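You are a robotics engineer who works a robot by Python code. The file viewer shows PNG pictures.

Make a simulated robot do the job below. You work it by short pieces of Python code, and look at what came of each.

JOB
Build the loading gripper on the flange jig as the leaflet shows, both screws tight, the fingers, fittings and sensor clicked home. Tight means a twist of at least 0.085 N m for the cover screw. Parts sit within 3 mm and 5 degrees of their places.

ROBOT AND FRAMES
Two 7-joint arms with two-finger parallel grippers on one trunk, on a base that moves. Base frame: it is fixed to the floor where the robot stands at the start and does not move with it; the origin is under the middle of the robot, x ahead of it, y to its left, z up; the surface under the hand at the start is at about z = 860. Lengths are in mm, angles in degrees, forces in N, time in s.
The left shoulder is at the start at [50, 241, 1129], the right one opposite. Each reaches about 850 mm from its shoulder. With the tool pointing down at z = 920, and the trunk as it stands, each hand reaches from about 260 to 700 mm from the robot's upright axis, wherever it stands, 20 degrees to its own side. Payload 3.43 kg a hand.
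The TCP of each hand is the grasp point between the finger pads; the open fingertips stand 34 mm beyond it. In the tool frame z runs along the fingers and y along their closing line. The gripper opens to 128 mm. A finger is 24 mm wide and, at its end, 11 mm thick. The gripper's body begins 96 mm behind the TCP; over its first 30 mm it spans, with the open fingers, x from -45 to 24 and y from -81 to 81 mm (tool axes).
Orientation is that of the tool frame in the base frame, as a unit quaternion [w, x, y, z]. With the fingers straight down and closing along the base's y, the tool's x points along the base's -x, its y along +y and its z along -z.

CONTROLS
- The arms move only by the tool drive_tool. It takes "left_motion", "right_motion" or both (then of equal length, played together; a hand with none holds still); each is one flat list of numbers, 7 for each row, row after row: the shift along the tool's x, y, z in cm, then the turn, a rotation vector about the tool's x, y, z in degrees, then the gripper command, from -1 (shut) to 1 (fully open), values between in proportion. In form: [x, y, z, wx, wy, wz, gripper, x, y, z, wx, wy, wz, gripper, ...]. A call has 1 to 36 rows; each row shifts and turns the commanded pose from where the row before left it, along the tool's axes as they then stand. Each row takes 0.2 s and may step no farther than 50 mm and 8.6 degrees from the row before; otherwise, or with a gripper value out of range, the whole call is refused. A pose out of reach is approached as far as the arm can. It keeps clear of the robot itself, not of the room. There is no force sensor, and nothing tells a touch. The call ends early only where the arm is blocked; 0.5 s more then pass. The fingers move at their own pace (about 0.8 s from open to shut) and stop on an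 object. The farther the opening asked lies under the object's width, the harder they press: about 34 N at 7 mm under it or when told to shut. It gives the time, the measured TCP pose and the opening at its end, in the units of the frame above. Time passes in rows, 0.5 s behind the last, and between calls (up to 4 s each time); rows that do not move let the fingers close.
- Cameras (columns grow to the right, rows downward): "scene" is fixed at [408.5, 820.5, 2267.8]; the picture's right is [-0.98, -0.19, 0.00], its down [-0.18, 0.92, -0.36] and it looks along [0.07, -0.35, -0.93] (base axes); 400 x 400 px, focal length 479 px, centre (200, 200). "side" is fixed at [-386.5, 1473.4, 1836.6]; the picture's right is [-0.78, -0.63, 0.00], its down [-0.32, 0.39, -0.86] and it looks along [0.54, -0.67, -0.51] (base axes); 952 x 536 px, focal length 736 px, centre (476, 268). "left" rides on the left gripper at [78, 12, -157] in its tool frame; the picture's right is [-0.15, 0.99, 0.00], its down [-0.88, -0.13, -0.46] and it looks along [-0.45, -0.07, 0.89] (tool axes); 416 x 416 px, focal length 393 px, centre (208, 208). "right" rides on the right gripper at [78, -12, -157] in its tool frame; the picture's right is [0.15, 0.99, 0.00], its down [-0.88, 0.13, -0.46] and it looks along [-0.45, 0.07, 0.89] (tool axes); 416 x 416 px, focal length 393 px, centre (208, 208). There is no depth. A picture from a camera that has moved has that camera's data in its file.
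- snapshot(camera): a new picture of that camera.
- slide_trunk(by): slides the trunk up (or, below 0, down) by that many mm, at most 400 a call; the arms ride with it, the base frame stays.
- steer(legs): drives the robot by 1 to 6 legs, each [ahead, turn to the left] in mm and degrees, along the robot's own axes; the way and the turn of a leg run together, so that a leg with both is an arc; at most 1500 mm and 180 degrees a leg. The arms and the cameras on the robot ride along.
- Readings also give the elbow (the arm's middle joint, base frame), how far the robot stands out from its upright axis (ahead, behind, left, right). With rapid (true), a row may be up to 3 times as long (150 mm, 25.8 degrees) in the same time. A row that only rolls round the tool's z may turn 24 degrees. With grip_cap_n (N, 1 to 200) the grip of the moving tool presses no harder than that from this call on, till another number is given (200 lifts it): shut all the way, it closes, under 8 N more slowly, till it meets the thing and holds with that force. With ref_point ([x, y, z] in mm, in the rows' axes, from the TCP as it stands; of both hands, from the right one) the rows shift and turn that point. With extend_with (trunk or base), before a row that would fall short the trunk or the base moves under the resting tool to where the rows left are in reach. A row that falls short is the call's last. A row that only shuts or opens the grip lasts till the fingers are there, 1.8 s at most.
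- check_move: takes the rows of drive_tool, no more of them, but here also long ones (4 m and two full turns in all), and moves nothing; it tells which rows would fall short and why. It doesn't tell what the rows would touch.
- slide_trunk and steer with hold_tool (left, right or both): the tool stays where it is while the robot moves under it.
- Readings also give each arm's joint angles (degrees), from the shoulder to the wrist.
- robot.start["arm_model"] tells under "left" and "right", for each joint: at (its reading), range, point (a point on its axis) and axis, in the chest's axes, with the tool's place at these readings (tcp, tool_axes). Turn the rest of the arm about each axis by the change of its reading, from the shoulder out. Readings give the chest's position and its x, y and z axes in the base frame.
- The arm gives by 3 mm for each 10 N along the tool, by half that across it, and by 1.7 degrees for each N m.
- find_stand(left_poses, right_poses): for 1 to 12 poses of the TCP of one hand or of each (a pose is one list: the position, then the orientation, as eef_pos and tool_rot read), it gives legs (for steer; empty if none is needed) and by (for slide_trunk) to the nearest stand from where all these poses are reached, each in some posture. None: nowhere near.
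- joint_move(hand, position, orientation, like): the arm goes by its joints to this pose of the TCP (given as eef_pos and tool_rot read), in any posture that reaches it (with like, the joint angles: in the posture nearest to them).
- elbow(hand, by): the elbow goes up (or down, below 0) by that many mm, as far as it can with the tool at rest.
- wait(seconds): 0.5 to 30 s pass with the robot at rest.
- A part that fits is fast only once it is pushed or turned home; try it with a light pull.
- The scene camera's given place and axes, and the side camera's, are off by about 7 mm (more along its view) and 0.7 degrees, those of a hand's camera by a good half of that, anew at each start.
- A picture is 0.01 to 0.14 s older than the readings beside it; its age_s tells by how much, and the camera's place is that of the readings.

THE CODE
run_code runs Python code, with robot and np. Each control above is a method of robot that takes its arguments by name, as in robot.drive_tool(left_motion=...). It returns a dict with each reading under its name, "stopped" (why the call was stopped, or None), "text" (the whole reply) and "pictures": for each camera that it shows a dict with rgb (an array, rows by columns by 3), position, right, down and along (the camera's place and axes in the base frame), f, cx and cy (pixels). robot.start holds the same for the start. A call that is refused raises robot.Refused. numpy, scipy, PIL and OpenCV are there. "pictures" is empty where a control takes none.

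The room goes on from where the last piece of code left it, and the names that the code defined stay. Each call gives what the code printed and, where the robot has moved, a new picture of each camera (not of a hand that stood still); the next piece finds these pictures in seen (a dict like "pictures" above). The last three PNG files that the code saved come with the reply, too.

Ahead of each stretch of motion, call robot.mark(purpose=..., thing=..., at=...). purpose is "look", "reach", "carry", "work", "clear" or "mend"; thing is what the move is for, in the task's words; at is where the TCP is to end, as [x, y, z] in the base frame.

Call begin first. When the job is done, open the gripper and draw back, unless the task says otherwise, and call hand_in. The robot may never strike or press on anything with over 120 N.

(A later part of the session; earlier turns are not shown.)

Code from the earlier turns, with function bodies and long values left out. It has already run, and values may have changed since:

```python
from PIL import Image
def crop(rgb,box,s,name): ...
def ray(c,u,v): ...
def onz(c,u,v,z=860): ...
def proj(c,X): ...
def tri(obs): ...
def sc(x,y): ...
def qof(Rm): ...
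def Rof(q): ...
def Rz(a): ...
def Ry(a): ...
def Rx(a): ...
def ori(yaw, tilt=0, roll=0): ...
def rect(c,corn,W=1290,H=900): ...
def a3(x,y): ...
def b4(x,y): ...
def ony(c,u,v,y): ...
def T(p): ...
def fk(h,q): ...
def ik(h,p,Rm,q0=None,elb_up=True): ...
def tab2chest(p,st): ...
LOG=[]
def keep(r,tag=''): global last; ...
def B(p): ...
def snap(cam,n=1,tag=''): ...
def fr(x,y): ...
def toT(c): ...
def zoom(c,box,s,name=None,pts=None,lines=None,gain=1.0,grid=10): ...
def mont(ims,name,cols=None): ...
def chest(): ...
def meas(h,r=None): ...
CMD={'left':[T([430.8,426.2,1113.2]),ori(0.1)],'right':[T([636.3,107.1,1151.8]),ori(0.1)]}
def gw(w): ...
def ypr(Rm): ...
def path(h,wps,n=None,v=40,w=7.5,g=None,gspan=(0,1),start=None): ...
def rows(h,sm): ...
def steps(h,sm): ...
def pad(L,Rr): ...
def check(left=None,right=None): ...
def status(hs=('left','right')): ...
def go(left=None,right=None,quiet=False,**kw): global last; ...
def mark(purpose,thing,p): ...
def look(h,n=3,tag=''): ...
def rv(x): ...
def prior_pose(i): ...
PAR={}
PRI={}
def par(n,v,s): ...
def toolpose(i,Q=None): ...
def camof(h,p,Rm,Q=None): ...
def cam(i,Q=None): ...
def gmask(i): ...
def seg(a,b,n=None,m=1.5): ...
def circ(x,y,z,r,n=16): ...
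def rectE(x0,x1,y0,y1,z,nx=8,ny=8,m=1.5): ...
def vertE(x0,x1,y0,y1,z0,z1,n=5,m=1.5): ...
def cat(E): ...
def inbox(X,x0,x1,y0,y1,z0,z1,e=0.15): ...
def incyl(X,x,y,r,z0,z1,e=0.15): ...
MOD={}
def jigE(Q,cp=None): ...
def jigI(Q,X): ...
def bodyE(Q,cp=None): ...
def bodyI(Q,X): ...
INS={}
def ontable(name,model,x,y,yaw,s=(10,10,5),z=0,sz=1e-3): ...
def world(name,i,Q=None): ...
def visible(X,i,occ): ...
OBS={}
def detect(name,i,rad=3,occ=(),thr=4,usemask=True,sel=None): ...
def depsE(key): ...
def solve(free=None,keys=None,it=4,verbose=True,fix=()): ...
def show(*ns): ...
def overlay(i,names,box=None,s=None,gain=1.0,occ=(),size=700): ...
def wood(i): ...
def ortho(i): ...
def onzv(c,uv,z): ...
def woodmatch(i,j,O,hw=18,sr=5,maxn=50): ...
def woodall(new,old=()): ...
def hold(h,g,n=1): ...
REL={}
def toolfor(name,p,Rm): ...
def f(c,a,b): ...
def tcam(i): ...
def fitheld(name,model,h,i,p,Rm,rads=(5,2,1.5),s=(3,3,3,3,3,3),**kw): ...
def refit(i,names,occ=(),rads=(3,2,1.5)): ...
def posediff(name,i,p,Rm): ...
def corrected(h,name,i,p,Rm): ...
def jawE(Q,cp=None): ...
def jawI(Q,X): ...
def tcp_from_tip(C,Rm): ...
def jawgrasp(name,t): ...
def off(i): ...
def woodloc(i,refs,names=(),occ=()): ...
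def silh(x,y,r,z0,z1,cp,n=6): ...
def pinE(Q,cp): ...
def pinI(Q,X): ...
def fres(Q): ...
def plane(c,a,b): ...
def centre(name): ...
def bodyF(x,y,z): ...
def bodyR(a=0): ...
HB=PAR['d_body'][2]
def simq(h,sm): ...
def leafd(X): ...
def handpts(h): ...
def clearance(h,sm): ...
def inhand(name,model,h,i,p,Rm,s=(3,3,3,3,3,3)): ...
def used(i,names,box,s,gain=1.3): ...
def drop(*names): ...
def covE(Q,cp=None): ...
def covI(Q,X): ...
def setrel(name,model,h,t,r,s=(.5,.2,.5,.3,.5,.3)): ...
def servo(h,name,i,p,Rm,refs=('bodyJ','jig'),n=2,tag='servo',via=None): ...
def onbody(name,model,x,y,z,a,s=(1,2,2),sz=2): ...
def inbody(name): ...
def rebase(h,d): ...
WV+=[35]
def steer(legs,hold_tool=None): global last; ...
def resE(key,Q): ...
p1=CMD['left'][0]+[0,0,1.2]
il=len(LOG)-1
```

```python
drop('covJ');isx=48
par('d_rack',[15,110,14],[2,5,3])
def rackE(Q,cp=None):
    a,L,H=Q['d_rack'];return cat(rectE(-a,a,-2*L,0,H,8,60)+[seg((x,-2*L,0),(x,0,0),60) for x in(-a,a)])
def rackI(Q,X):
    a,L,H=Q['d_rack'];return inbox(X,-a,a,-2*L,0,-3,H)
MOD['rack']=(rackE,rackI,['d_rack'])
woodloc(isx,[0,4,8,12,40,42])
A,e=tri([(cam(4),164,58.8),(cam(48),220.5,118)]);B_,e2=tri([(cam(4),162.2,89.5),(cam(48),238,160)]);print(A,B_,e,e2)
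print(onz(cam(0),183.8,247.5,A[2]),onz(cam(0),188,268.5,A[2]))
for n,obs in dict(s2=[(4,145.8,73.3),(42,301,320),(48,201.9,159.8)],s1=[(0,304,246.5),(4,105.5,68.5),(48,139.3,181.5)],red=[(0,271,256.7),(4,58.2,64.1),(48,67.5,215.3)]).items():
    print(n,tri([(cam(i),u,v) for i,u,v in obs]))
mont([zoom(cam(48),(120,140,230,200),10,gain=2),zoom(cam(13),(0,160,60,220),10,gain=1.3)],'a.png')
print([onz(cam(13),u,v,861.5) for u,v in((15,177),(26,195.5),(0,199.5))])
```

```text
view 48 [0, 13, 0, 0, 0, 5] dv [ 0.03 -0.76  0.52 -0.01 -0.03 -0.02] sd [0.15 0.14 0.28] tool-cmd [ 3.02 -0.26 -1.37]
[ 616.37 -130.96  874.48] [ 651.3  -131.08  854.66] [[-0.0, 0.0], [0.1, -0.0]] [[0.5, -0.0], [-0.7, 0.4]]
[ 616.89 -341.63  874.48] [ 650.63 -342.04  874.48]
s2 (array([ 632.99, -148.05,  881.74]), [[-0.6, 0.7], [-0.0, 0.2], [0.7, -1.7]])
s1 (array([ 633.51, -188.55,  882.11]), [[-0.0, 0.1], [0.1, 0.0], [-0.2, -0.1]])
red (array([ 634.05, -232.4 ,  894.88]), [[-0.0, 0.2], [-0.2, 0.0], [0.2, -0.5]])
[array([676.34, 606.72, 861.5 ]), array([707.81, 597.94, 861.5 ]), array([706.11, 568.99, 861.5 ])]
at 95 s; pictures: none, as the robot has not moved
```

```python
X,e=tri([(cam(4),145.8,73.3),(cam(48),201.9,159.8)]);print(X,e, onz(cam(48),201.9,159.8,882))
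s2=onz(cam(48),201.9,159.8,882)
Rs=ori(-29-.4,0.3);ps=s2+Rz(-29)@[-3,0,0]+[0,0,33.5-2]-off(48)
rebase('left',[1.0,0.1,0.2])
kb=np.array([708,599,861.5]);ky=np.degrees(np.arctan2(-29,-1.7))  # bend, heading of long leg
Rk=ori(ky,0);prek=kb+Rz(ky)@[65,0,0]+[0,0,95]
p0=CMD['left'][0]
l_=path('left',[(p0+[0,3,40],CMD['left'][1]),(np.array([630,290,1010]),ori(-140,0)),(prek+[-10,-20,22],Rz(-5)@Rk),(prek,Rk)],v=40,g=gw(30),gspan=(.25,.8))
r_=path('right',[(ps,Rs)],n=5,g=gw(20))
check(l_,r_);clearance('left',l_)
mark('reach','hex key',prek)
go(l_,r_)
look('left',4,'prekey');ik_=len(LOG)-1;look('right',6,'atscrew');isx=len(LOG)-1
mont([zoom(cam(isx),(170,125,240,195),12,gain=2.2,grid=5),zoom(cam(48),(170,125,240,195),12,gain=2.2,grid=5)],'a.png')
```

```text
[ 630.43 -146.75  892.01] [[-0.6, -0.1], [1.0, -0.3]] [ 633.76 -148.77  882.  ]
left (16, np.float64(48.4), np.float64(6.7))
right (16, np.float64(8.7), np.float64(0.1))
every row is in reach
left leaflet [174, 183, 180, 173, 164, 154, 144, 135, 127, 118, 109, 99, 90, 84, 81, 79] zmin 922
t 99.1 chest [ 152.98   61.88 1127.9 ]
left pos [703.   535.56 954.1 ] ypr [-93.19   0.32  -0.04] err [-1.19  1.45 -2.4 ] rerr [-0.32  0.06  0.16] w 30.3 q [96.1, 52.9, -87.8, 57.1, 89.6, -98.0, -88.9] elb [ 406.53  538.58 1150.3 ]
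right pos [ 630.05 -145.99  913.9 ] ypr [-29.17   0.11   0.01] err [ 1.93  1.07 -0.97] rerr [0.1  0.16 0.23] w 20.2 q [104.2, 42.8, -105.1, 98.8, -80.7, 83.4, -96.6] elb [ 438.26 -373.45 1182.1 ]
view 55 left prekey
view 56 right atscrew
at 99 s; pictures: scene, right, left, side, a.png
```

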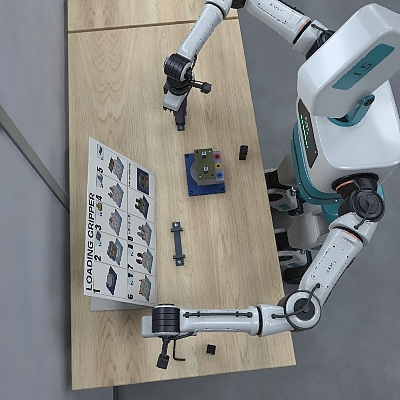

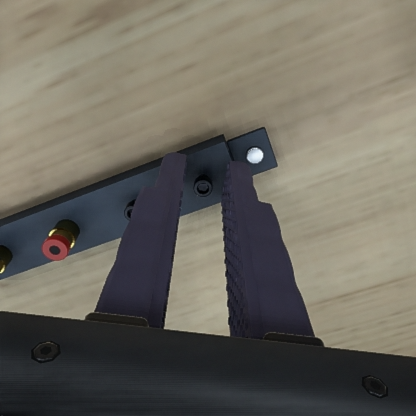

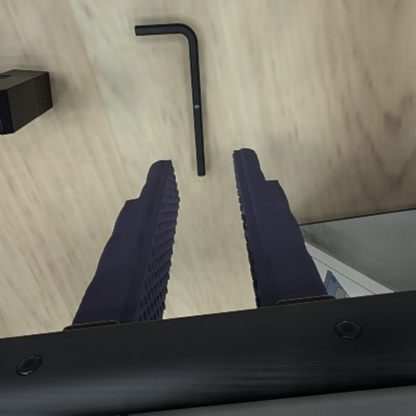

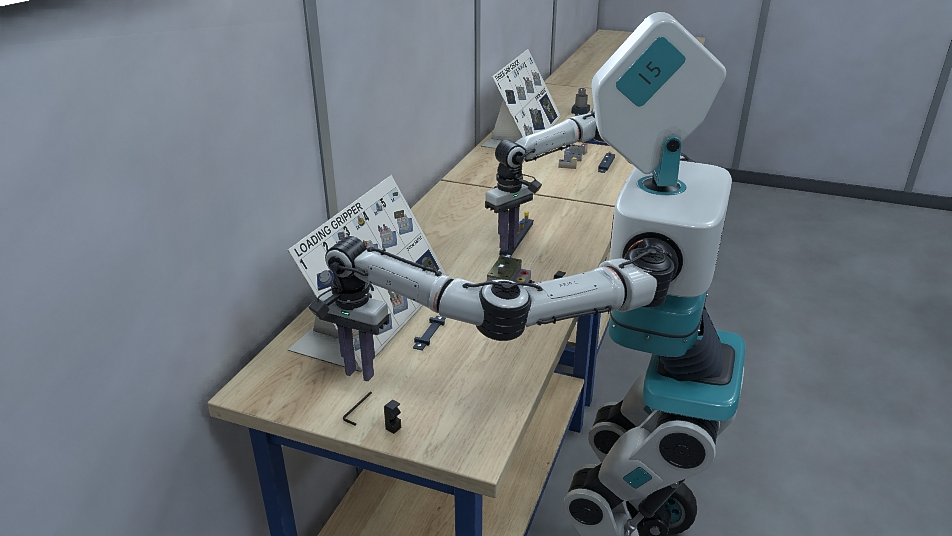

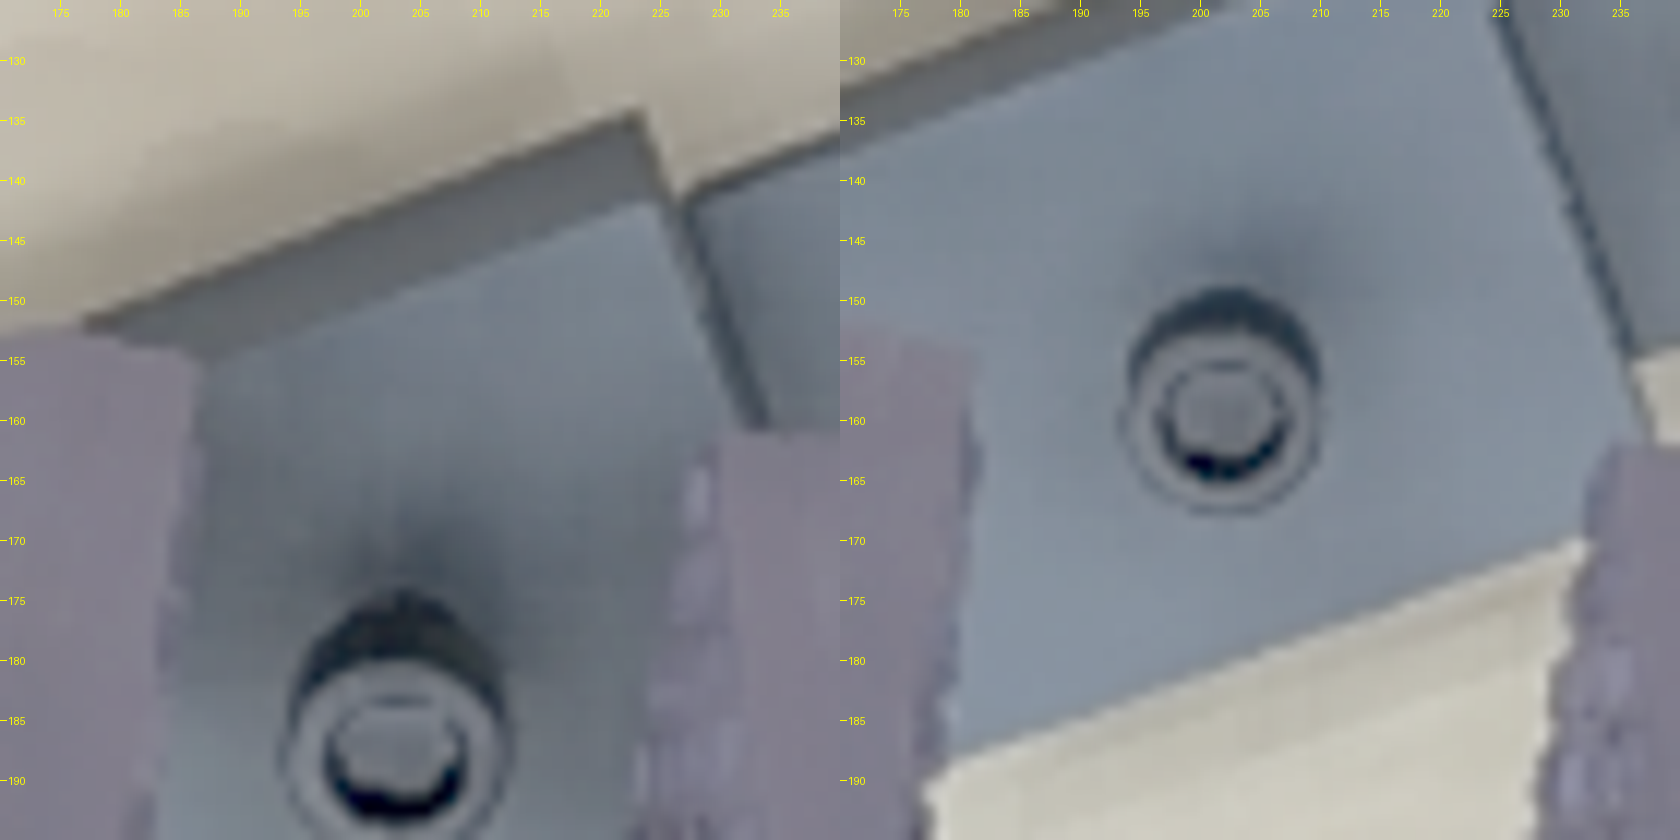

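```python
PAR['d_rack'][:]=[17,105.5,14.5];PRI['d_rack'][:]=PAR['d_rack']
ontable('rack','rack',633,-130.7,0.3,s=(3,3,2))
par('d_scr',[5,6,2.9,3,12],[.5,1,.5,.5,3])   # head radius, head height, socket radius, shank radius, shank length; origin top centre
def scrE(Q,cp):
    r,h,s,k,L=Q['d_scr'];a=np.arange(24)*2*np.pi/24;az=np.arctan2(cp[1],cp[0]);near=np.cos(a-az)>.2
    c1=circ(0,0,0,r-.15,24);c2=circ(0,0,-h,r,24);c3=circ(0,0,0,s,24)
    return cat([c1,c2,c3]+silh(0,0,r,-h,0,cp,3))
def scrI(Q,X):
    r,h,s,k,L=Q['d_scr'];return incyl(X,0,0,r-.1,-h,0)|incyl(X,0,0,k,-h-L,-h+1)
MOD['scr']=(scrE,scrI,['d_scr'])
WV+=[48,56,40,42,55];woodall([48,56,40,42,55],WV)
for rad in (4,2.5,1.5):
    for k in (0,4,48,56): detect('rack',k,rad)
    solve(['p_rack','d_rack','v0','v4','v48','v56','v40','v42','v55'],verbose=False)
show('p_rack','d_rack','v48','v56','v55')
X,e=tri([(cam(4),145.8,73.3),(cam(48),201.9,159.8),(cam(56),202.9,188.6),(cam(42),301,320)]);print(X,e)
ontable('scr2','scr',X[0],X[1],0,s=(2,2,1e-3),z=X[2]-PAR['z0'][0],sz=2)
for rad in (2,1.3):
    for k in (48,56): detect('scr2',k,rad)
    solve(['p_scr2','d_scr'],verbose=False)
show('p_scr2','d_scr')
p,Rm=toolpose(56);print('screw top in tool',Rm.T@(INS['scr2'][1](PAR,0)[0]-p))
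mont([overlay(56,['scr2'],(185,168,220,203),20,gain=2.2),overlay(56,['rack','scr2'],(0,110,290,290),3.5,gain=1.5)],'a.png')
zoom(cam(55),(125,10,225,190),6,'b.png',gain=1.8)
```

```text
p_rack [ 632.98 -130.36    0.93    0.  ] +- [0.06 0.11 0.03 0.  ]
d_rack [ 16.01 106.07  13.65] +- [0.03 0.19 0.13]
v48 [-0.04 -0.72  0.47  0.02 -0.03 -0.06] +- [0.09 0.12 0.22 0.05 0.05 0.03]
v56 [ 0.35 -0.45  0.41 -0.04 -0.01  0.08] +- [0.1  0.12 0.22 0.05 0.05 0.03]
v55 [-0.29 -0.06  0.25 -0.01  0.02 -0.  ] +- [0.25 0.25 0.43 0.06 0.06 0.06]
[ 633.29 -148.27  881.69] [[-0.8, 0.9], [0.5, -1.0], [0.6, -2.0], [0.2, 0.5]]
p_scr2 [ 632.49 -148.11    0.     22.49] +- [0.33 0.14 0.   0.89]
d_scr [ 4.84  1.74  3.07  3.   12.  ] +- [0.05 0.36 0.05 0.5  3.  ]
screw top in tool [-2.37 -0.28 32.24]
at 99 s; pictures: b.png
```

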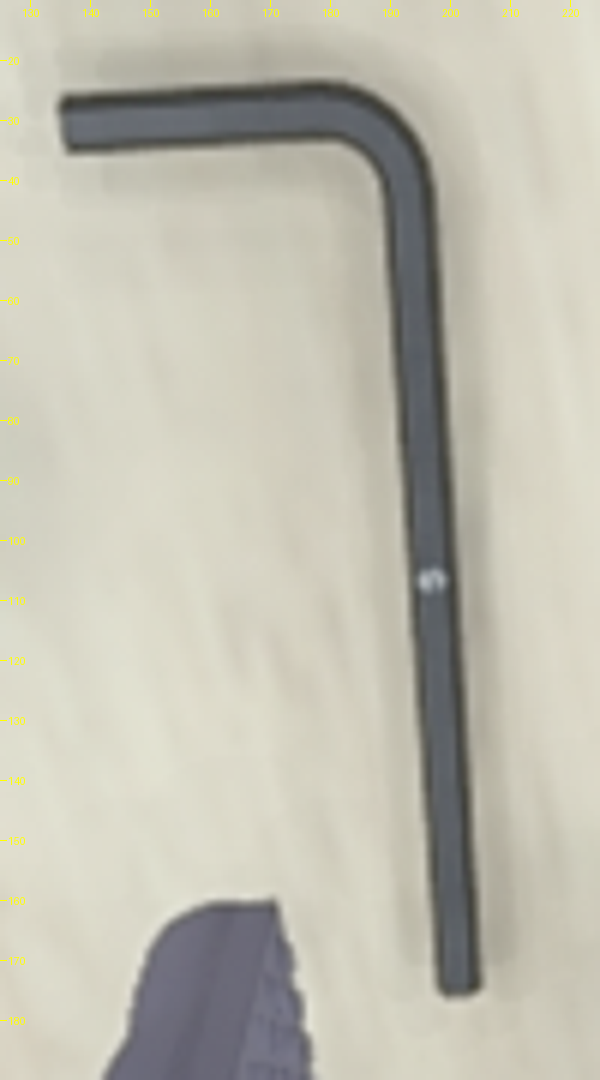

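```python
def mont(ims,name,cols=None):
    cols=cols or len(ims);w=max(i.width for i in ims);h=max(i.height for i in ims)
    o=Image.new('RGB',(w*cols,h*((len(ims)+cols-1)//cols)))
    for k,i in enumerate(ims): o.paste(i,(w*(k%cols),h*(k//cols)))
    s=min(1,1700/max(o.size))
    if s<1: o=o.resize((int(o.width*s),int(o.height*s)),Image.LANCZOS)
    o.save(name)
def around(i,X,w): 
    u,v=proj(cam(i),X);return (u-w,v-w,u+w,v+w)
Xs=INS['scr2'][1](PAR,0)[0]
mont([overlay(k,['scr2'],around(k,Xs,w),size=420,gain=2.2) for k,w in((56,17),(48,17),(4,10),(42,10))],'a.png')
overlay(56,['rack','scr2'],(0,110,290,290),4,gain=1.5).save('b.png')
```

```text
at 99 s; pictures: a.png, b.png
```

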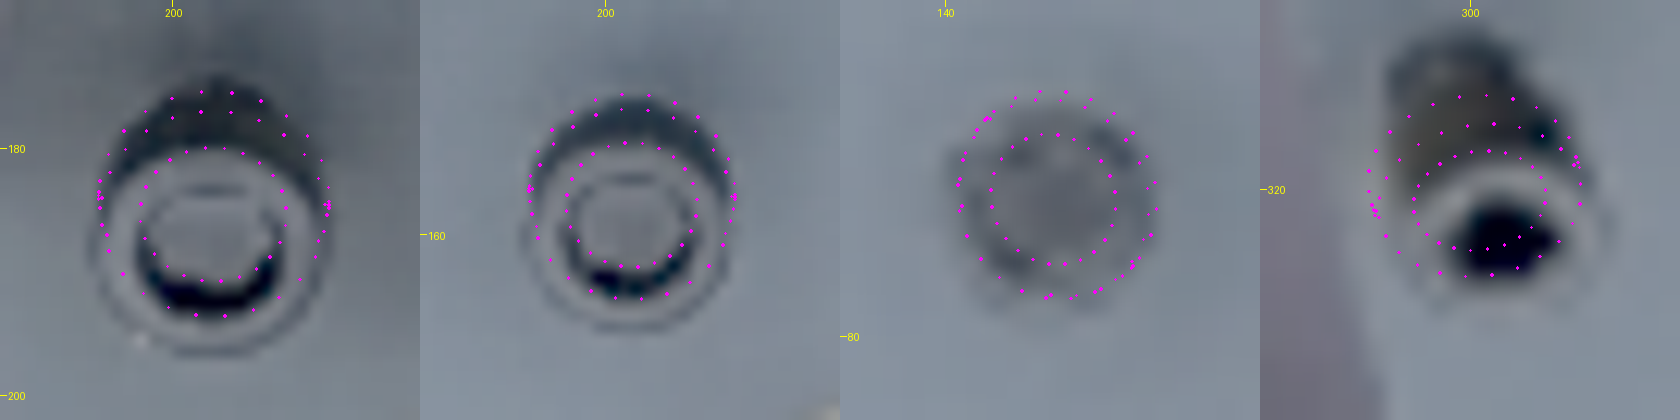

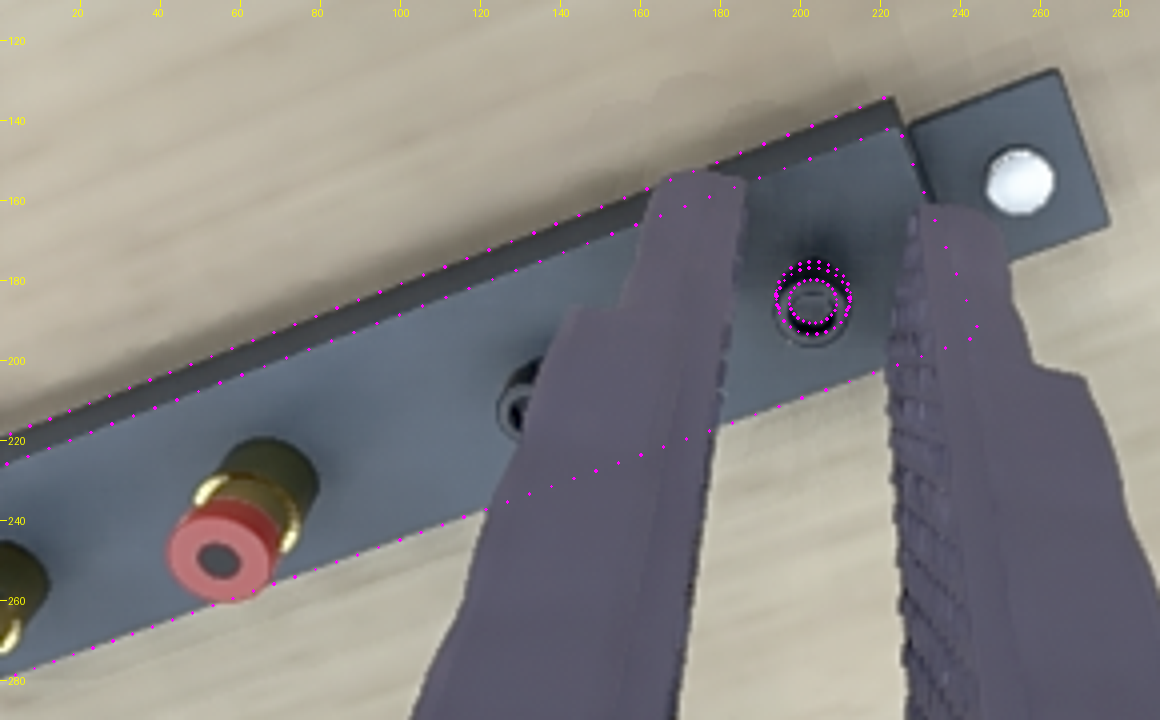

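```python
drop('scr2')
X,e=tri([(cam(4),145.2,74.4),(cam(48),201.9,159.8),(cam(56),202.9,188.4),(cam(42),301.7,322.5)]);print(X,e)
print(tri([(cam(48),201.9,159.8),(cam(56),202.9,188.4)]))
PAR['p_scr2'][:]=[X[0],X[1],0,X[2]-PAR['z0'][0]];PAR['d_scr'][:]=[5,6,2.9,3,12]
p,Rm=toolpose(56);print('screw top in tool',Rm.T@(X-p),'rack top',PAR['z0']+PAR['d_rack'][2])
mont([overlay(k,['scr2'],around(k,X,w),size=420,gain=2.2) for k,w in((56,17),(48,17),(4,10),(42,12))],'a.png')
```

```text
[ 632.97 -148.14  884.49] [[-0.5, -0.0], [0.4, 0.1], [0.6, -0.1], [-0.2, -0.0]]
(array([ 632.4 , -148.18,  885.79]), [[-0.0, -0.0], [0.0, 0.0]])
screw top in tool [-2.81 -0.08 29.68] rack top [873.09]
at 99 s; pictures: a.png
```

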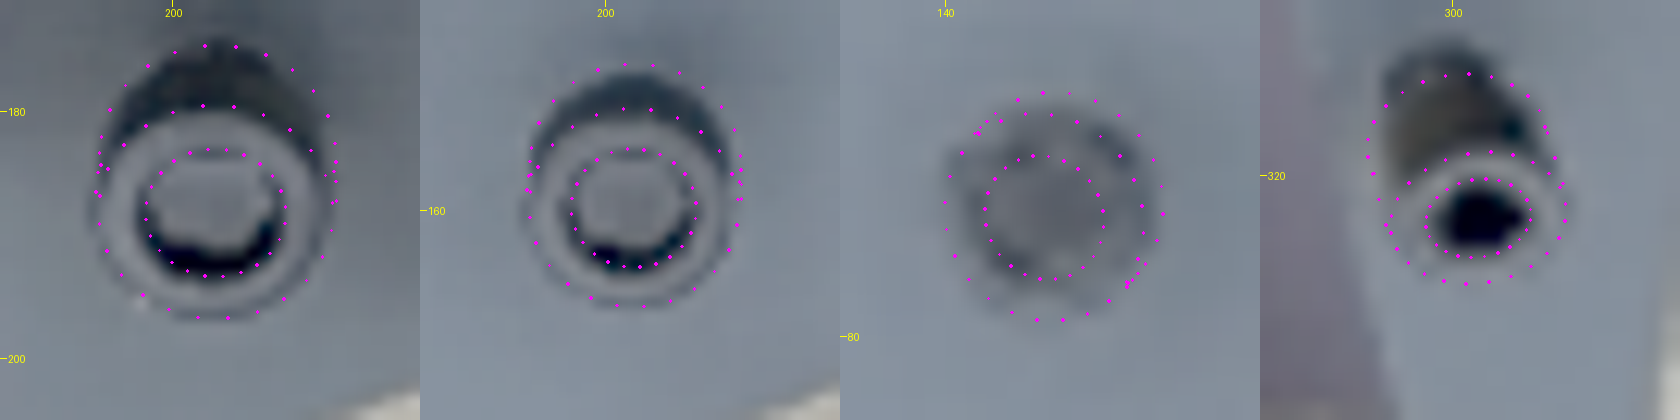

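```python
p1=CMD['right'][0]-[0,0,1.7];R1=CMD['right'][1]
mark('reach','cover screw',p1)
go(None,[(p1,R1,gw(20))]+[(p1,R1,-1)]*2)
look('right',4,'gripscrew');i=len(LOG)-1
woodloc(i,[56,48,4],['rack'])
p,Rm=toolpose(i);ts=Rm.T@(X-p);print('screw top in tool',ts)
ig=i
assert 7<last['right_grip_width']<11
mark('carry','cover screw',p1+[0,0,24])
go(None,path('right',[(p1+[0,0,24],R1)],n=3))
look('right',6,'liftscrew');i=len(LOG)-1
mont([zoom(LOG[k],(180,150,230,205),15,gain=2.2,grid=5) for k in (ig,i)],'a.png')
```

```text
t 100.2 chest [ 153.     61.97 1127.9 ]
right pos [ 629.92 -147.1   912.5 ] ypr [-29.17   0.11   0.01] err [ 1.8  -0.04 -0.67] rerr [0.1  0.16 0.23] w 9.2 q [104.0, 42.8, -105.1, 98.8, -80.9, 83.2, -96.6] elb [ 435.19 -375.65 1182.7 ]
view 57 right gripscrew
view 57 [9, 9, 10] dv [ 0.11 -0.5  -0.2  -0.03  0.02  0.  ] sd [0.06 0.09 0.16] tool-cmd [ 2.25  0.28 -1.1 ]
screw top in tool [-2.85  0.11 27.58]
t 101.2 chest [ 153.     61.97 1127.9 ]
right pos [ 629.95 -145.96  936.7 ] ypr [-29.17   0.23   0.02] err [ 1.83  1.1  -0.47] rerr [0.06 0.05 0.23] w 9.2 q [106.2, 43.0, -103.6, 98.5, -79.0, 86.0, -96.9] elb [ 434.86 -377.75 1189.3 ]
view 58 right liftscrew
at 101 s; pictures: scene, right, side, a.png
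```

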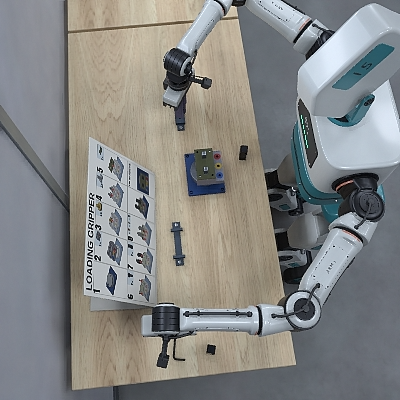

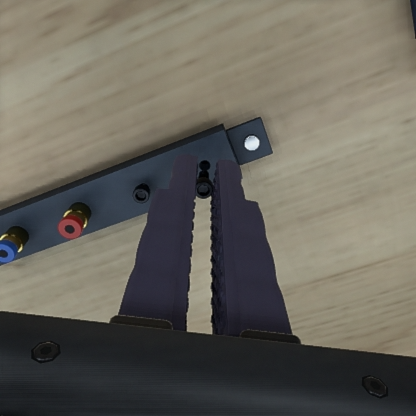

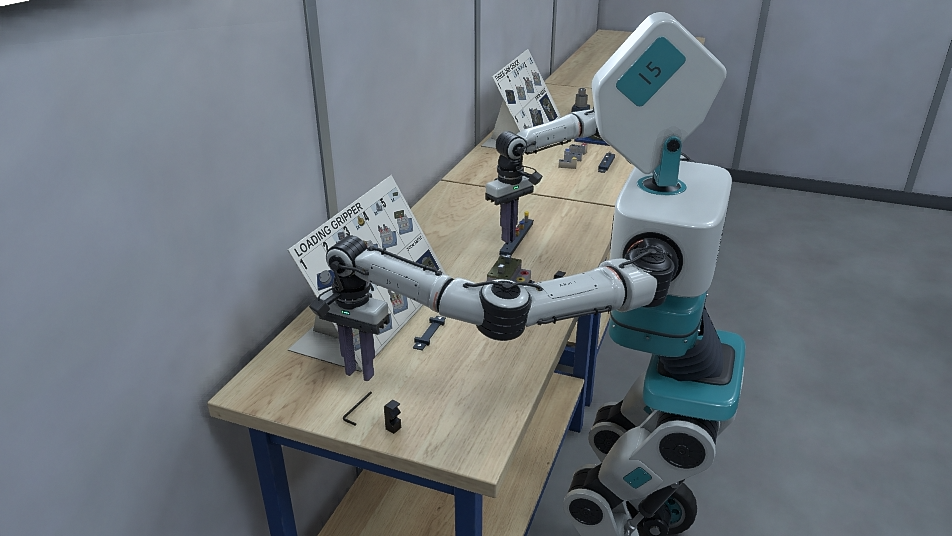

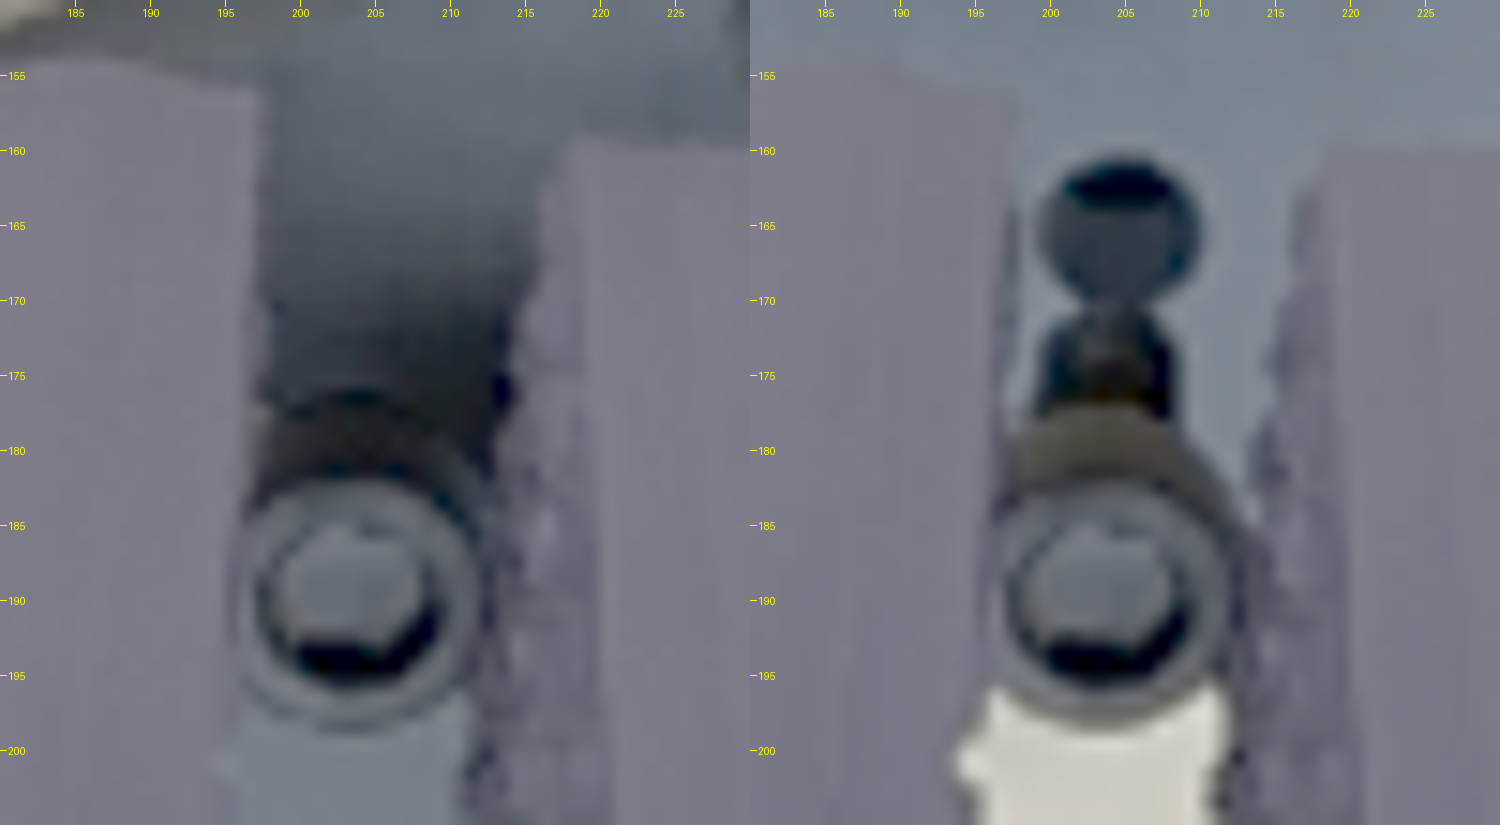

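```python
woodloc(58,[56,48,57,4],['rack'])
hole=onz(cam(58),204.6,165.4,PAR['z0'][0]+PAR['d_rack'][2]);p,Rm=toolpose(57);th=Rm.T@(hole-p);print('hole in tool at grip',th,'top',ts)
def onx(c,u,v,x):
    p,d=ray(c,u,v);return p+d*(x-p[0])/d[0]
tc=tcam(58)
print('top',onz(tc,203.2,190.2,ts[2]),ony(tc,203.2,190.2,0))
print('head bottom',onx(tc,204,177,ts[0]+4.8))
for r_tip in (1.5,2,2.5): print('tip',r_tip,onx(tc,204.3,170.3,ts[0]+r_tip))
print('shank sides',onx(tc,199.2,175,ts[0]),onx(tc,208.5,176,ts[0]))
```

```text
view 58 [9, 14, 11, 16] dv [-0.21 -0.79 -0.46 -0.01  0.   -0.08] sd [0.06 0.1  0.15] tool-cmd [ 1.72  0.06 -0.27]
hole in tool at grip [-3.25 -0.22 38.99] top [-2.85  0.11 27.58]
top [-2.94 -0.17 27.58] [-4.43  0.   30.84]
head bottom [ 1.95 -0.52 33.16]
tip 1.5 [-1.35 -0.09 50.62]
tip 2 [-0.85 -0.15 49.37]
tip 2.5 [-0.35 -0.21 48.12]
shank sides [-2.85 -2.66 46.49] [-2.85  2.5  46.88]
at 101 s; pictures: none, as the robot has not moved
```

```python
RD=np.diag([1,-1,-1.])
setrel('sH','scr','right',[-3.0,-0.1,27.6],RD);PAR['d_scr'][:]=[4.8,5.6,2.9,2.6,16.3]
HC=47.2;SL=21.9
def onaxis(name,top,yaw):
    t,r=REL[name]();Rt=ori(yaw,0);return np.asarray(top,float)-Rt@t,Rt
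hA=bodyF(-19,40,HC);hB=bodyF(19,-40,HC)
ph,Rh=onaxis('sH',hA+[0,0,SL+3],-29);ph=ph-off(58)
p0=CMD['right'][0]
r_=path('right',[(p0+[-8,15,50],Rh),(np.array([575,0,1018]),Rh),(ph+[0,0,22],Rh),(ph,Rh)],v=34)
check(None,r_+path('right',[(ph-[0,0,20],Rh)],start=(ph,Rh),n=2));print([np.round(p-[0,0,50]).tolist() for p,_,_ in r_])
mark('carry','cover screw',ph)
go(None,r_)
look('right',4,'hoverA');ir=len(LOG)-1
REFS=['covJ','bodyJ','jig'];OCC=['jawL','jawR']
refit(ir,['bodyJ','jig'],OCC+['covJ','sH'],rads=(4,3,2,1.5))
for rad in (3,2,1.5):
    detect('covJ',ir,rad,occ=OCC+['sH']);detect('covJ',54,rad,occ=OCC);solve(['p_covJ','v%d'%ir],verbose=False)
inbody('covJ')
a,b=INS['sH'][1](PAR,ir);print('tip - hole',bodyR().T@(a+b@[0,0,-SL]-hA))
mont([overlay(ir,REFS+OCC+['sH'],(100,80,320,300),4,gain=1.4),zoom(cam(ir),(180,145,230,205),14,gain=2.2,grid=5)],'a.png')
```

```text
right (14, np.float64(39.2), np.float64(0.2))
every row is in reach
[[627.0, -145.0, 902.0], [623.0, -138.0, 928.0], [617.0, -125.0, 943.0], [608.0, -102.0, 953.0], [598.0, -72.0, 960.0], [588.0, -39.0, 966.0], [577.0, -7.0, 968.0], [567.0, 25.0, 968.0], [556.0, 63.0, 966.0], [548.0, 90.0, 964.0], [546.0, 94.0, 955.0], [546.0, 94.0, 940.0]]
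t 104.0 chest [ 152.72   63.11 1125.9 ]
right pos [546.23  94.95 989.7 ] ypr [-28.71  -0.34  -0.04] err [0.   1.01 0.12] rerr [0.13 0.32 0.29] w 9.2 q [112.5, 7.6, -97.0, 92.6, -67.7, 85.5, -68.5] elb [ 493.44 -203.25 1238.8 ]
view 59 right hoverA
view 59 {'bodyJ': (149, 0.14), 'jig': (56, 0.09)} dv [ 0.67 -0.21 -0.55 -0.05 -0.05 -0.04] sd [0.1  0.11 0.21] tool-cmd [ 0.13  0.69 -0.16]
covJ in body [ 0.01 -0.12 42.82] yaw -0.0 sd [0.04 0.03 0.05 0.08]
tip - hole [-1.75  0.68  3.01]
at 104 s; pictures: scene, right, side, a.png
```

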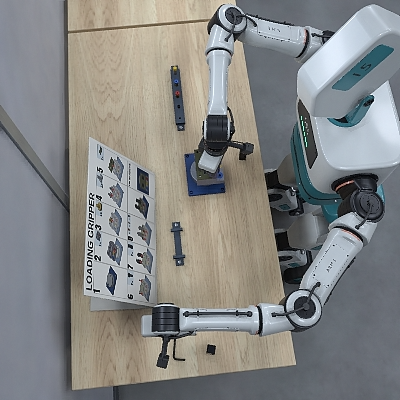

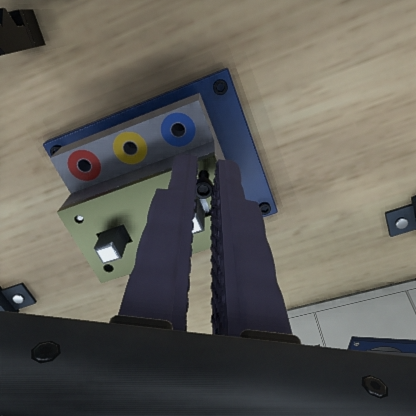

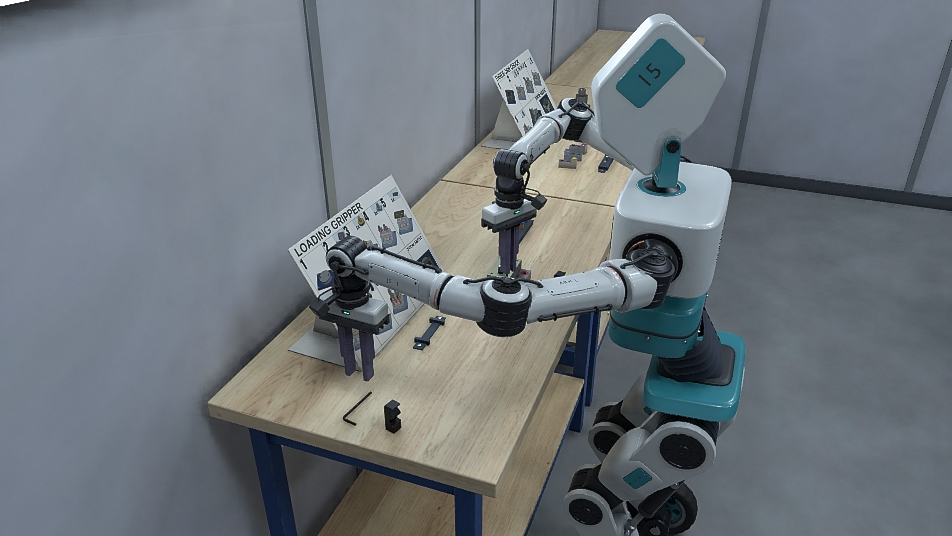

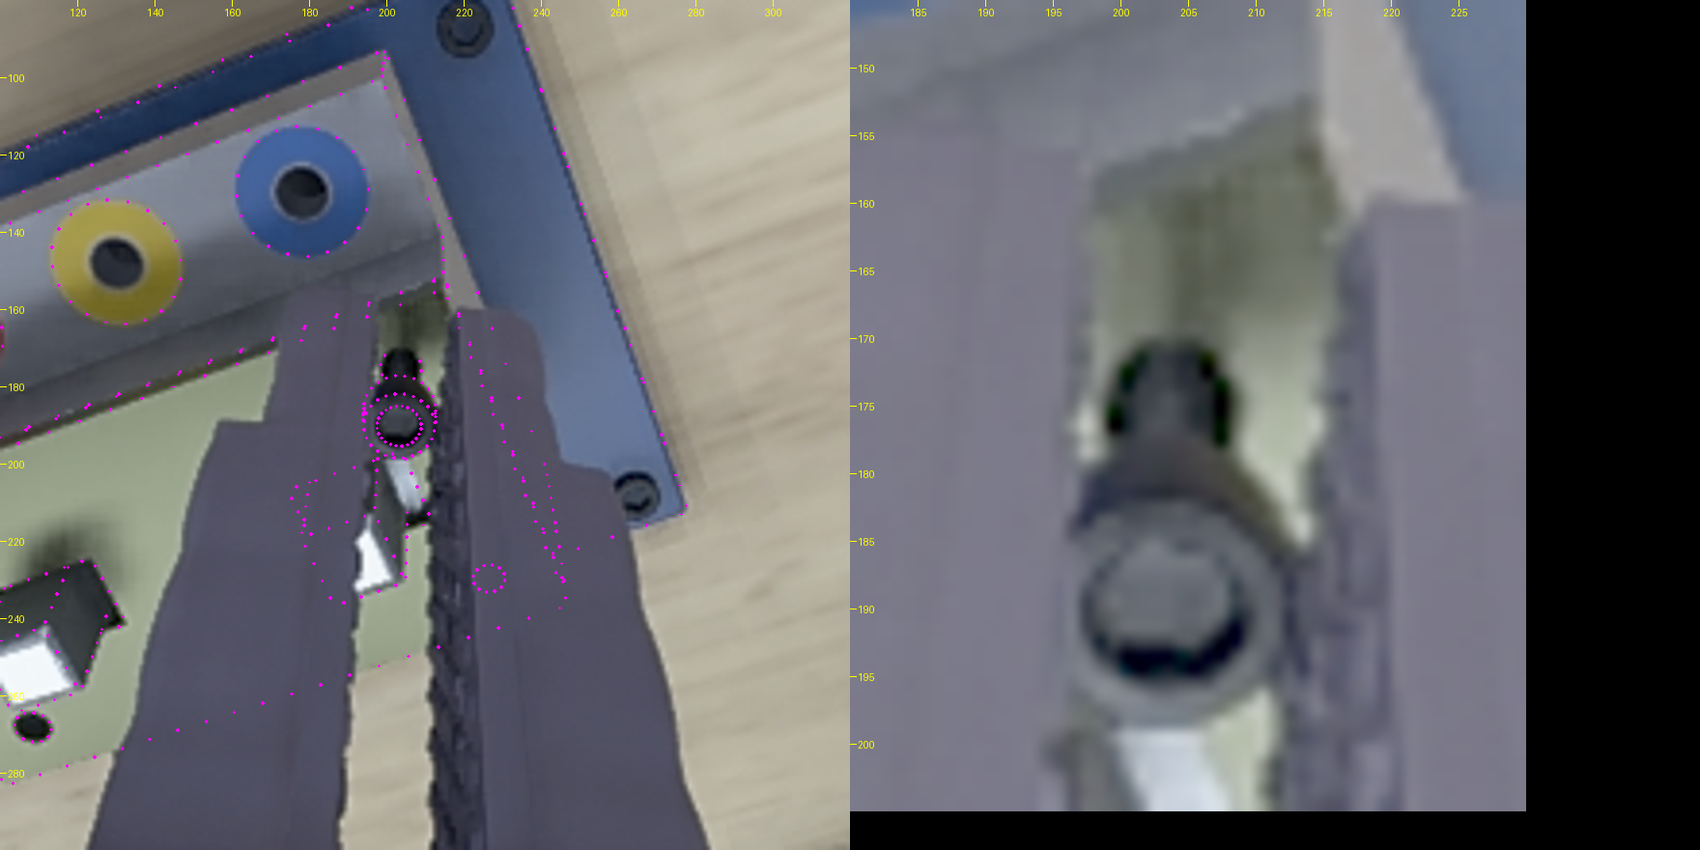

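```python
HC=47.7;hA=bodyF(-19,40,HC);hB=bodyF(19,-40,HC)
def tipoff(name,i,L,hole):
    a,b=INS[name][1](PAR,i);d=a+b@[0,0,-L]-hole;print('tip - hole',d,'axis lean',np.degrees(b[:2,2]));return d
def loc(h,tag,held=(),n=3):
    look(h,n,tag);j=len(LOG)-1;refit(j,REFS,OCC+list(held),rads=(4,3,2,1.5));return j
def shift(h,d,n=2,via=None,**kw):
    p1=CMD[h][0]+np.asarray(d,float);R1=CMD[h][1]
    s=path(h,([] if via is None else [(CMD[h][0]+np.asarray(via,float),R1)])+[(p1,R1)],n=n,**kw)
    return go(*((s,None) if h=='left' else (None,s)))
d=tipoff('sH',ir,SL,hA)
mark('carry','cover screw',CMD['right'][0]-[0,0,14])
shift('right',[-d[0],-d[1],1.0-d[2]])
ir=loc('right','hoverA2',['sH']);d=tipoff('sH',ir,SL,hA)
a=np.arange(24)*np.pi/12
zoom(cam(ir),(180,145,230,205),14,'a.png',gain=2.2,grid=5,pts=proj(cam(ir),hA+np.c_[3*np.cos(a),3*np.sin(a),0*a]))
```

```text
tip - hole [-1.76  0.66  2.51] axis lean [ 0.2  -0.02]
t 104.6 chest [ 152.82   63.08 1125.9 ]
right pos [548.15  92.69 988.2 ] ypr [-28.71  -0.23  -0.02] err [ 0.16 -0.59  0.13] rerr [0.09 0.21 0.29] w 9.2 q [112.3, 7.8, -97.1, 92.6, -67.9, 85.4, -68.8] elb [ 490.1  -201.18 1240.8 ]
view 60 right hoverA2
view 60 {'covJ': (93, 0.11), 'bodyJ': (148, 0.12), 'jig': (58, 0.05)} dv [-0.16  0.28  0.02 -0.01 -0.04 -0.04] sd [0.09 0.09 0.14] tool-cmd [-0.05 -0.23 -0.25]
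tip - hole [-0.17 -0.94  0.99] axis lean [ 0.19 -0.  ]
at 105 s; pictures: scene, side, a.png
```

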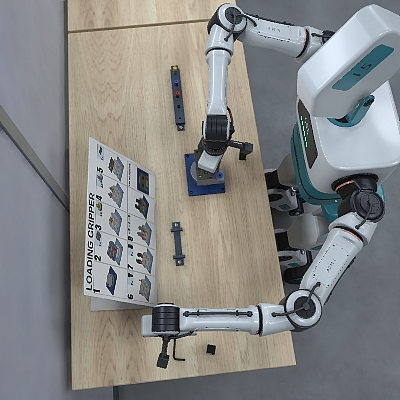

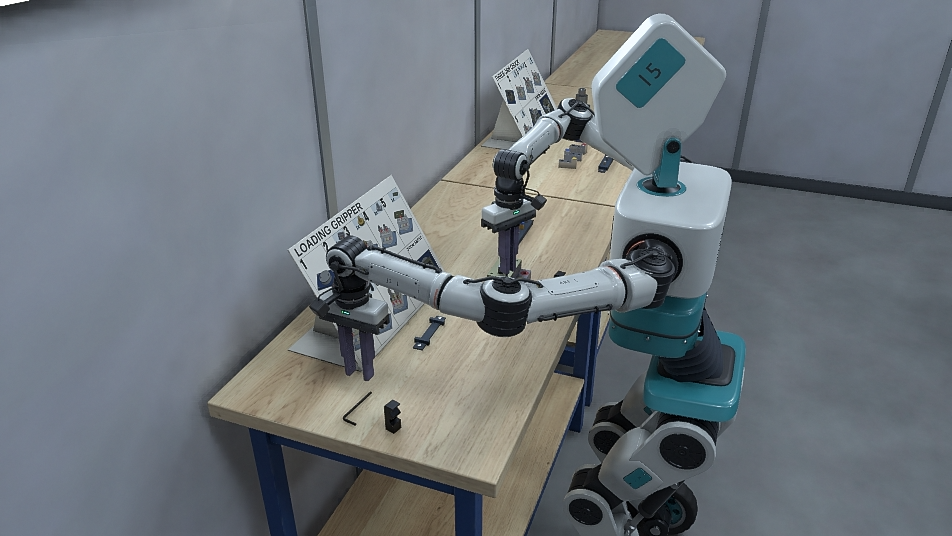

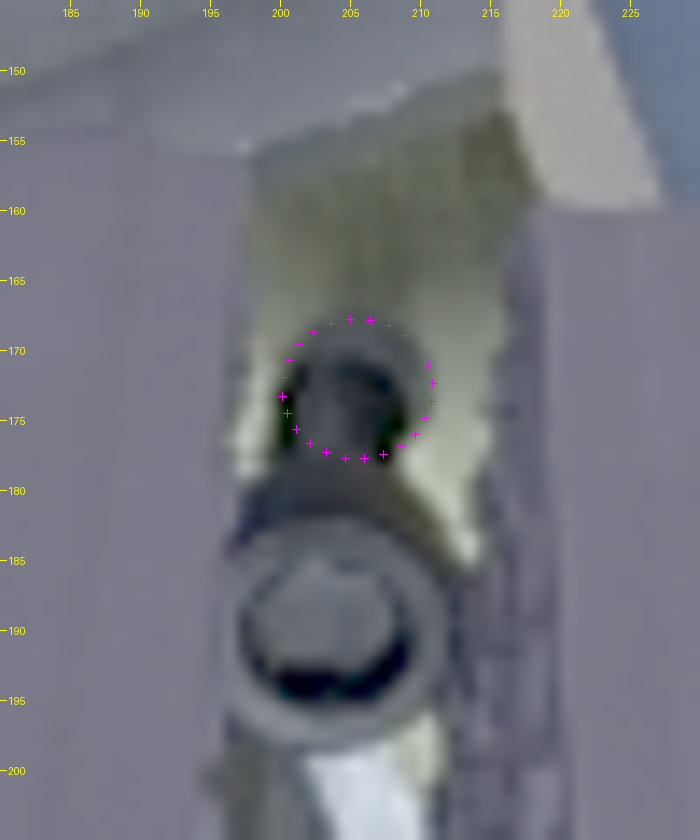

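```python
shift('right',[0.15,0.65,-5],n=3,via=[0.15,0.65,-0.6])
ir=loc('right','inA',['sH']);d=tipoff('sH',ir,SL,hA)
im=[zoom(cam(ir),(180,145,230,205),14,gain=2.2,grid=5)]
if d[2]<-3:
    shift('right',[-d[0]*.5,-d[1]*.5,-5],n=3)
    ir=loc('right','inA2',['sH']);d=tipoff('sH',ir,SL,hA)
    im.append(zoom(cam(ir),(180,145,230,205),14,gain=2.2,grid=5))
mont(im,'a.png')
```

```text
t 105.5 chest [ 152.72   63.11 1125.9 ]
right pos [548.8   93.43 982.7 ] ypr [-28.71  -0.23  -0.02] err [ 0.66 -0.49 -0.37] rerr [0.09 0.21 0.29] w 9.2 q [111.8, 7.7, -97.4, 92.7, -68.4, 85.0, -68.6] elb [ 494.59 -201.19 1237.9 ]
view 61 right inA
view 61 {'covJ': (96, 0.12), 'bodyJ': (148, 0.13), 'jig': (57, 0.06)} dv [-0.14 -0.4   0.31 -0.06 -0.04 -0.01] sd [0.08 0.08 0.14] tool-cmd [ 0.35 -0.49  0.09]
tip - hole [ 0.4  -0.55 -3.66] axis lean [ 0.17 -0.  ]
t 106.5 chest [ 152.82   63.08 1125.9 ]
right pos [548.01  93.25 978.1 ] ypr [-28.71  -0.34  -0.04] err [ 0.08 -0.95  0.03] rerr [0.13 0.32 0.29] w 9.2 q [111.4, 7.7, -97.8, 92.9, -68.8, 84.5, -68.4] elb [ 494.55 -202.33 1238.4 ]
view 62 right inA2
view 62 {'covJ': (92, 0.13), 'bodyJ': (146, 0.11), 'jig': (58, 0.05)} dv [ 0.24 -0.49  0.3  -0.02 -0.07 -0.07] sd [0.08 0.08 0.13] tool-cmd [ 0.43 -0.53 -0.02]
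tip - hole [ 0.24 -0.31 -8.77] axis lean [ 0.21 -0.01]
at 107 s; pictures: scene, right, side, a.png
```

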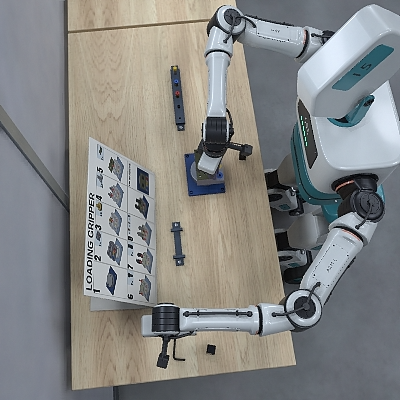

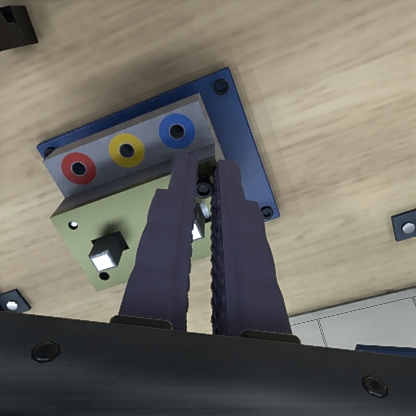

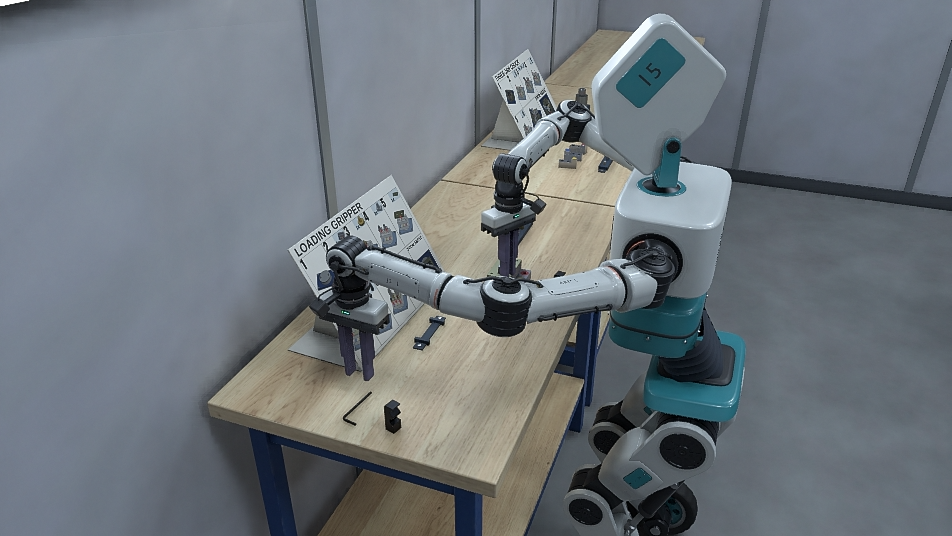

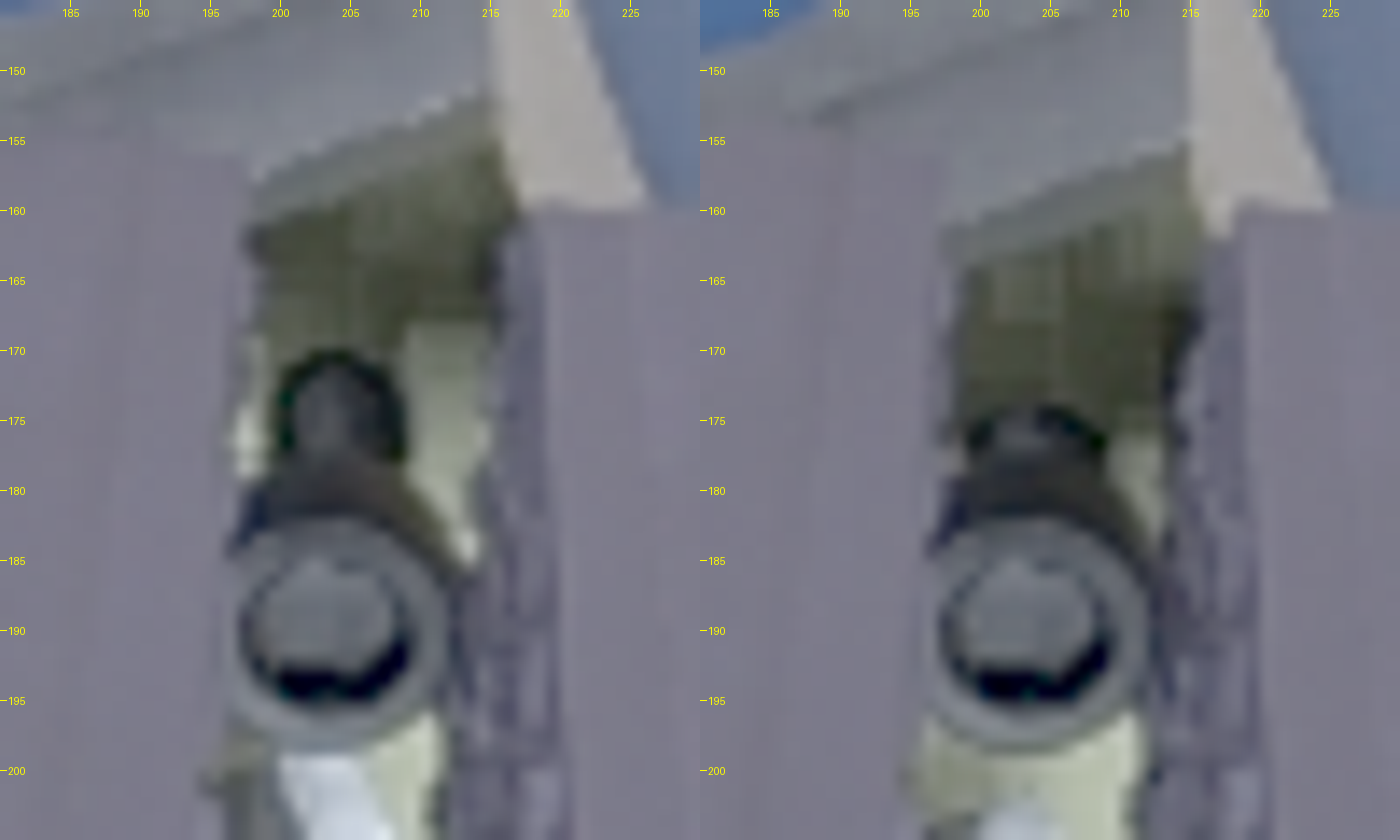

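```python
shift('right',[-0.1,0.2,-5.5],n=3)
ir=loc('right','inA3',['sH']);d=tipoff('sH',ir,SL,hA)
zoom(cam(ir),(180,145,230,205),14,'a.png',gain=2.2,grid=5)
```

```text
t 107.3 chest [ 152.5    63.07 1126.  ]
right pos [547.01  94.08 974.8 ] ypr [-28.71  -0.23  -0.02] err [-0.83 -0.32  2.23] rerr [0.09 0.21 0.29] w 9.2 q [111.1, 7.6, -98.0, 93.1, -69.1, 84.2, -68.2] elb [ 495.84 -201.89 1234.4 ]
view 63 right inA3
view 63 {'covJ': (90, 0.11), 'bodyJ': (146, 0.13), 'jig': (60, 0.06)} dv [ 0.44  0.35  0.52 -0.02 -0.06 -0.08] sd [0.08 0.08 0.13] tool-cmd [ 0.02 -0.43  2.15]
tip - hole [ -0.24  -0.03 -12.1 ] axis lean [0.17 0.02]
at 107 s; pictures: scene, side, a.png
```

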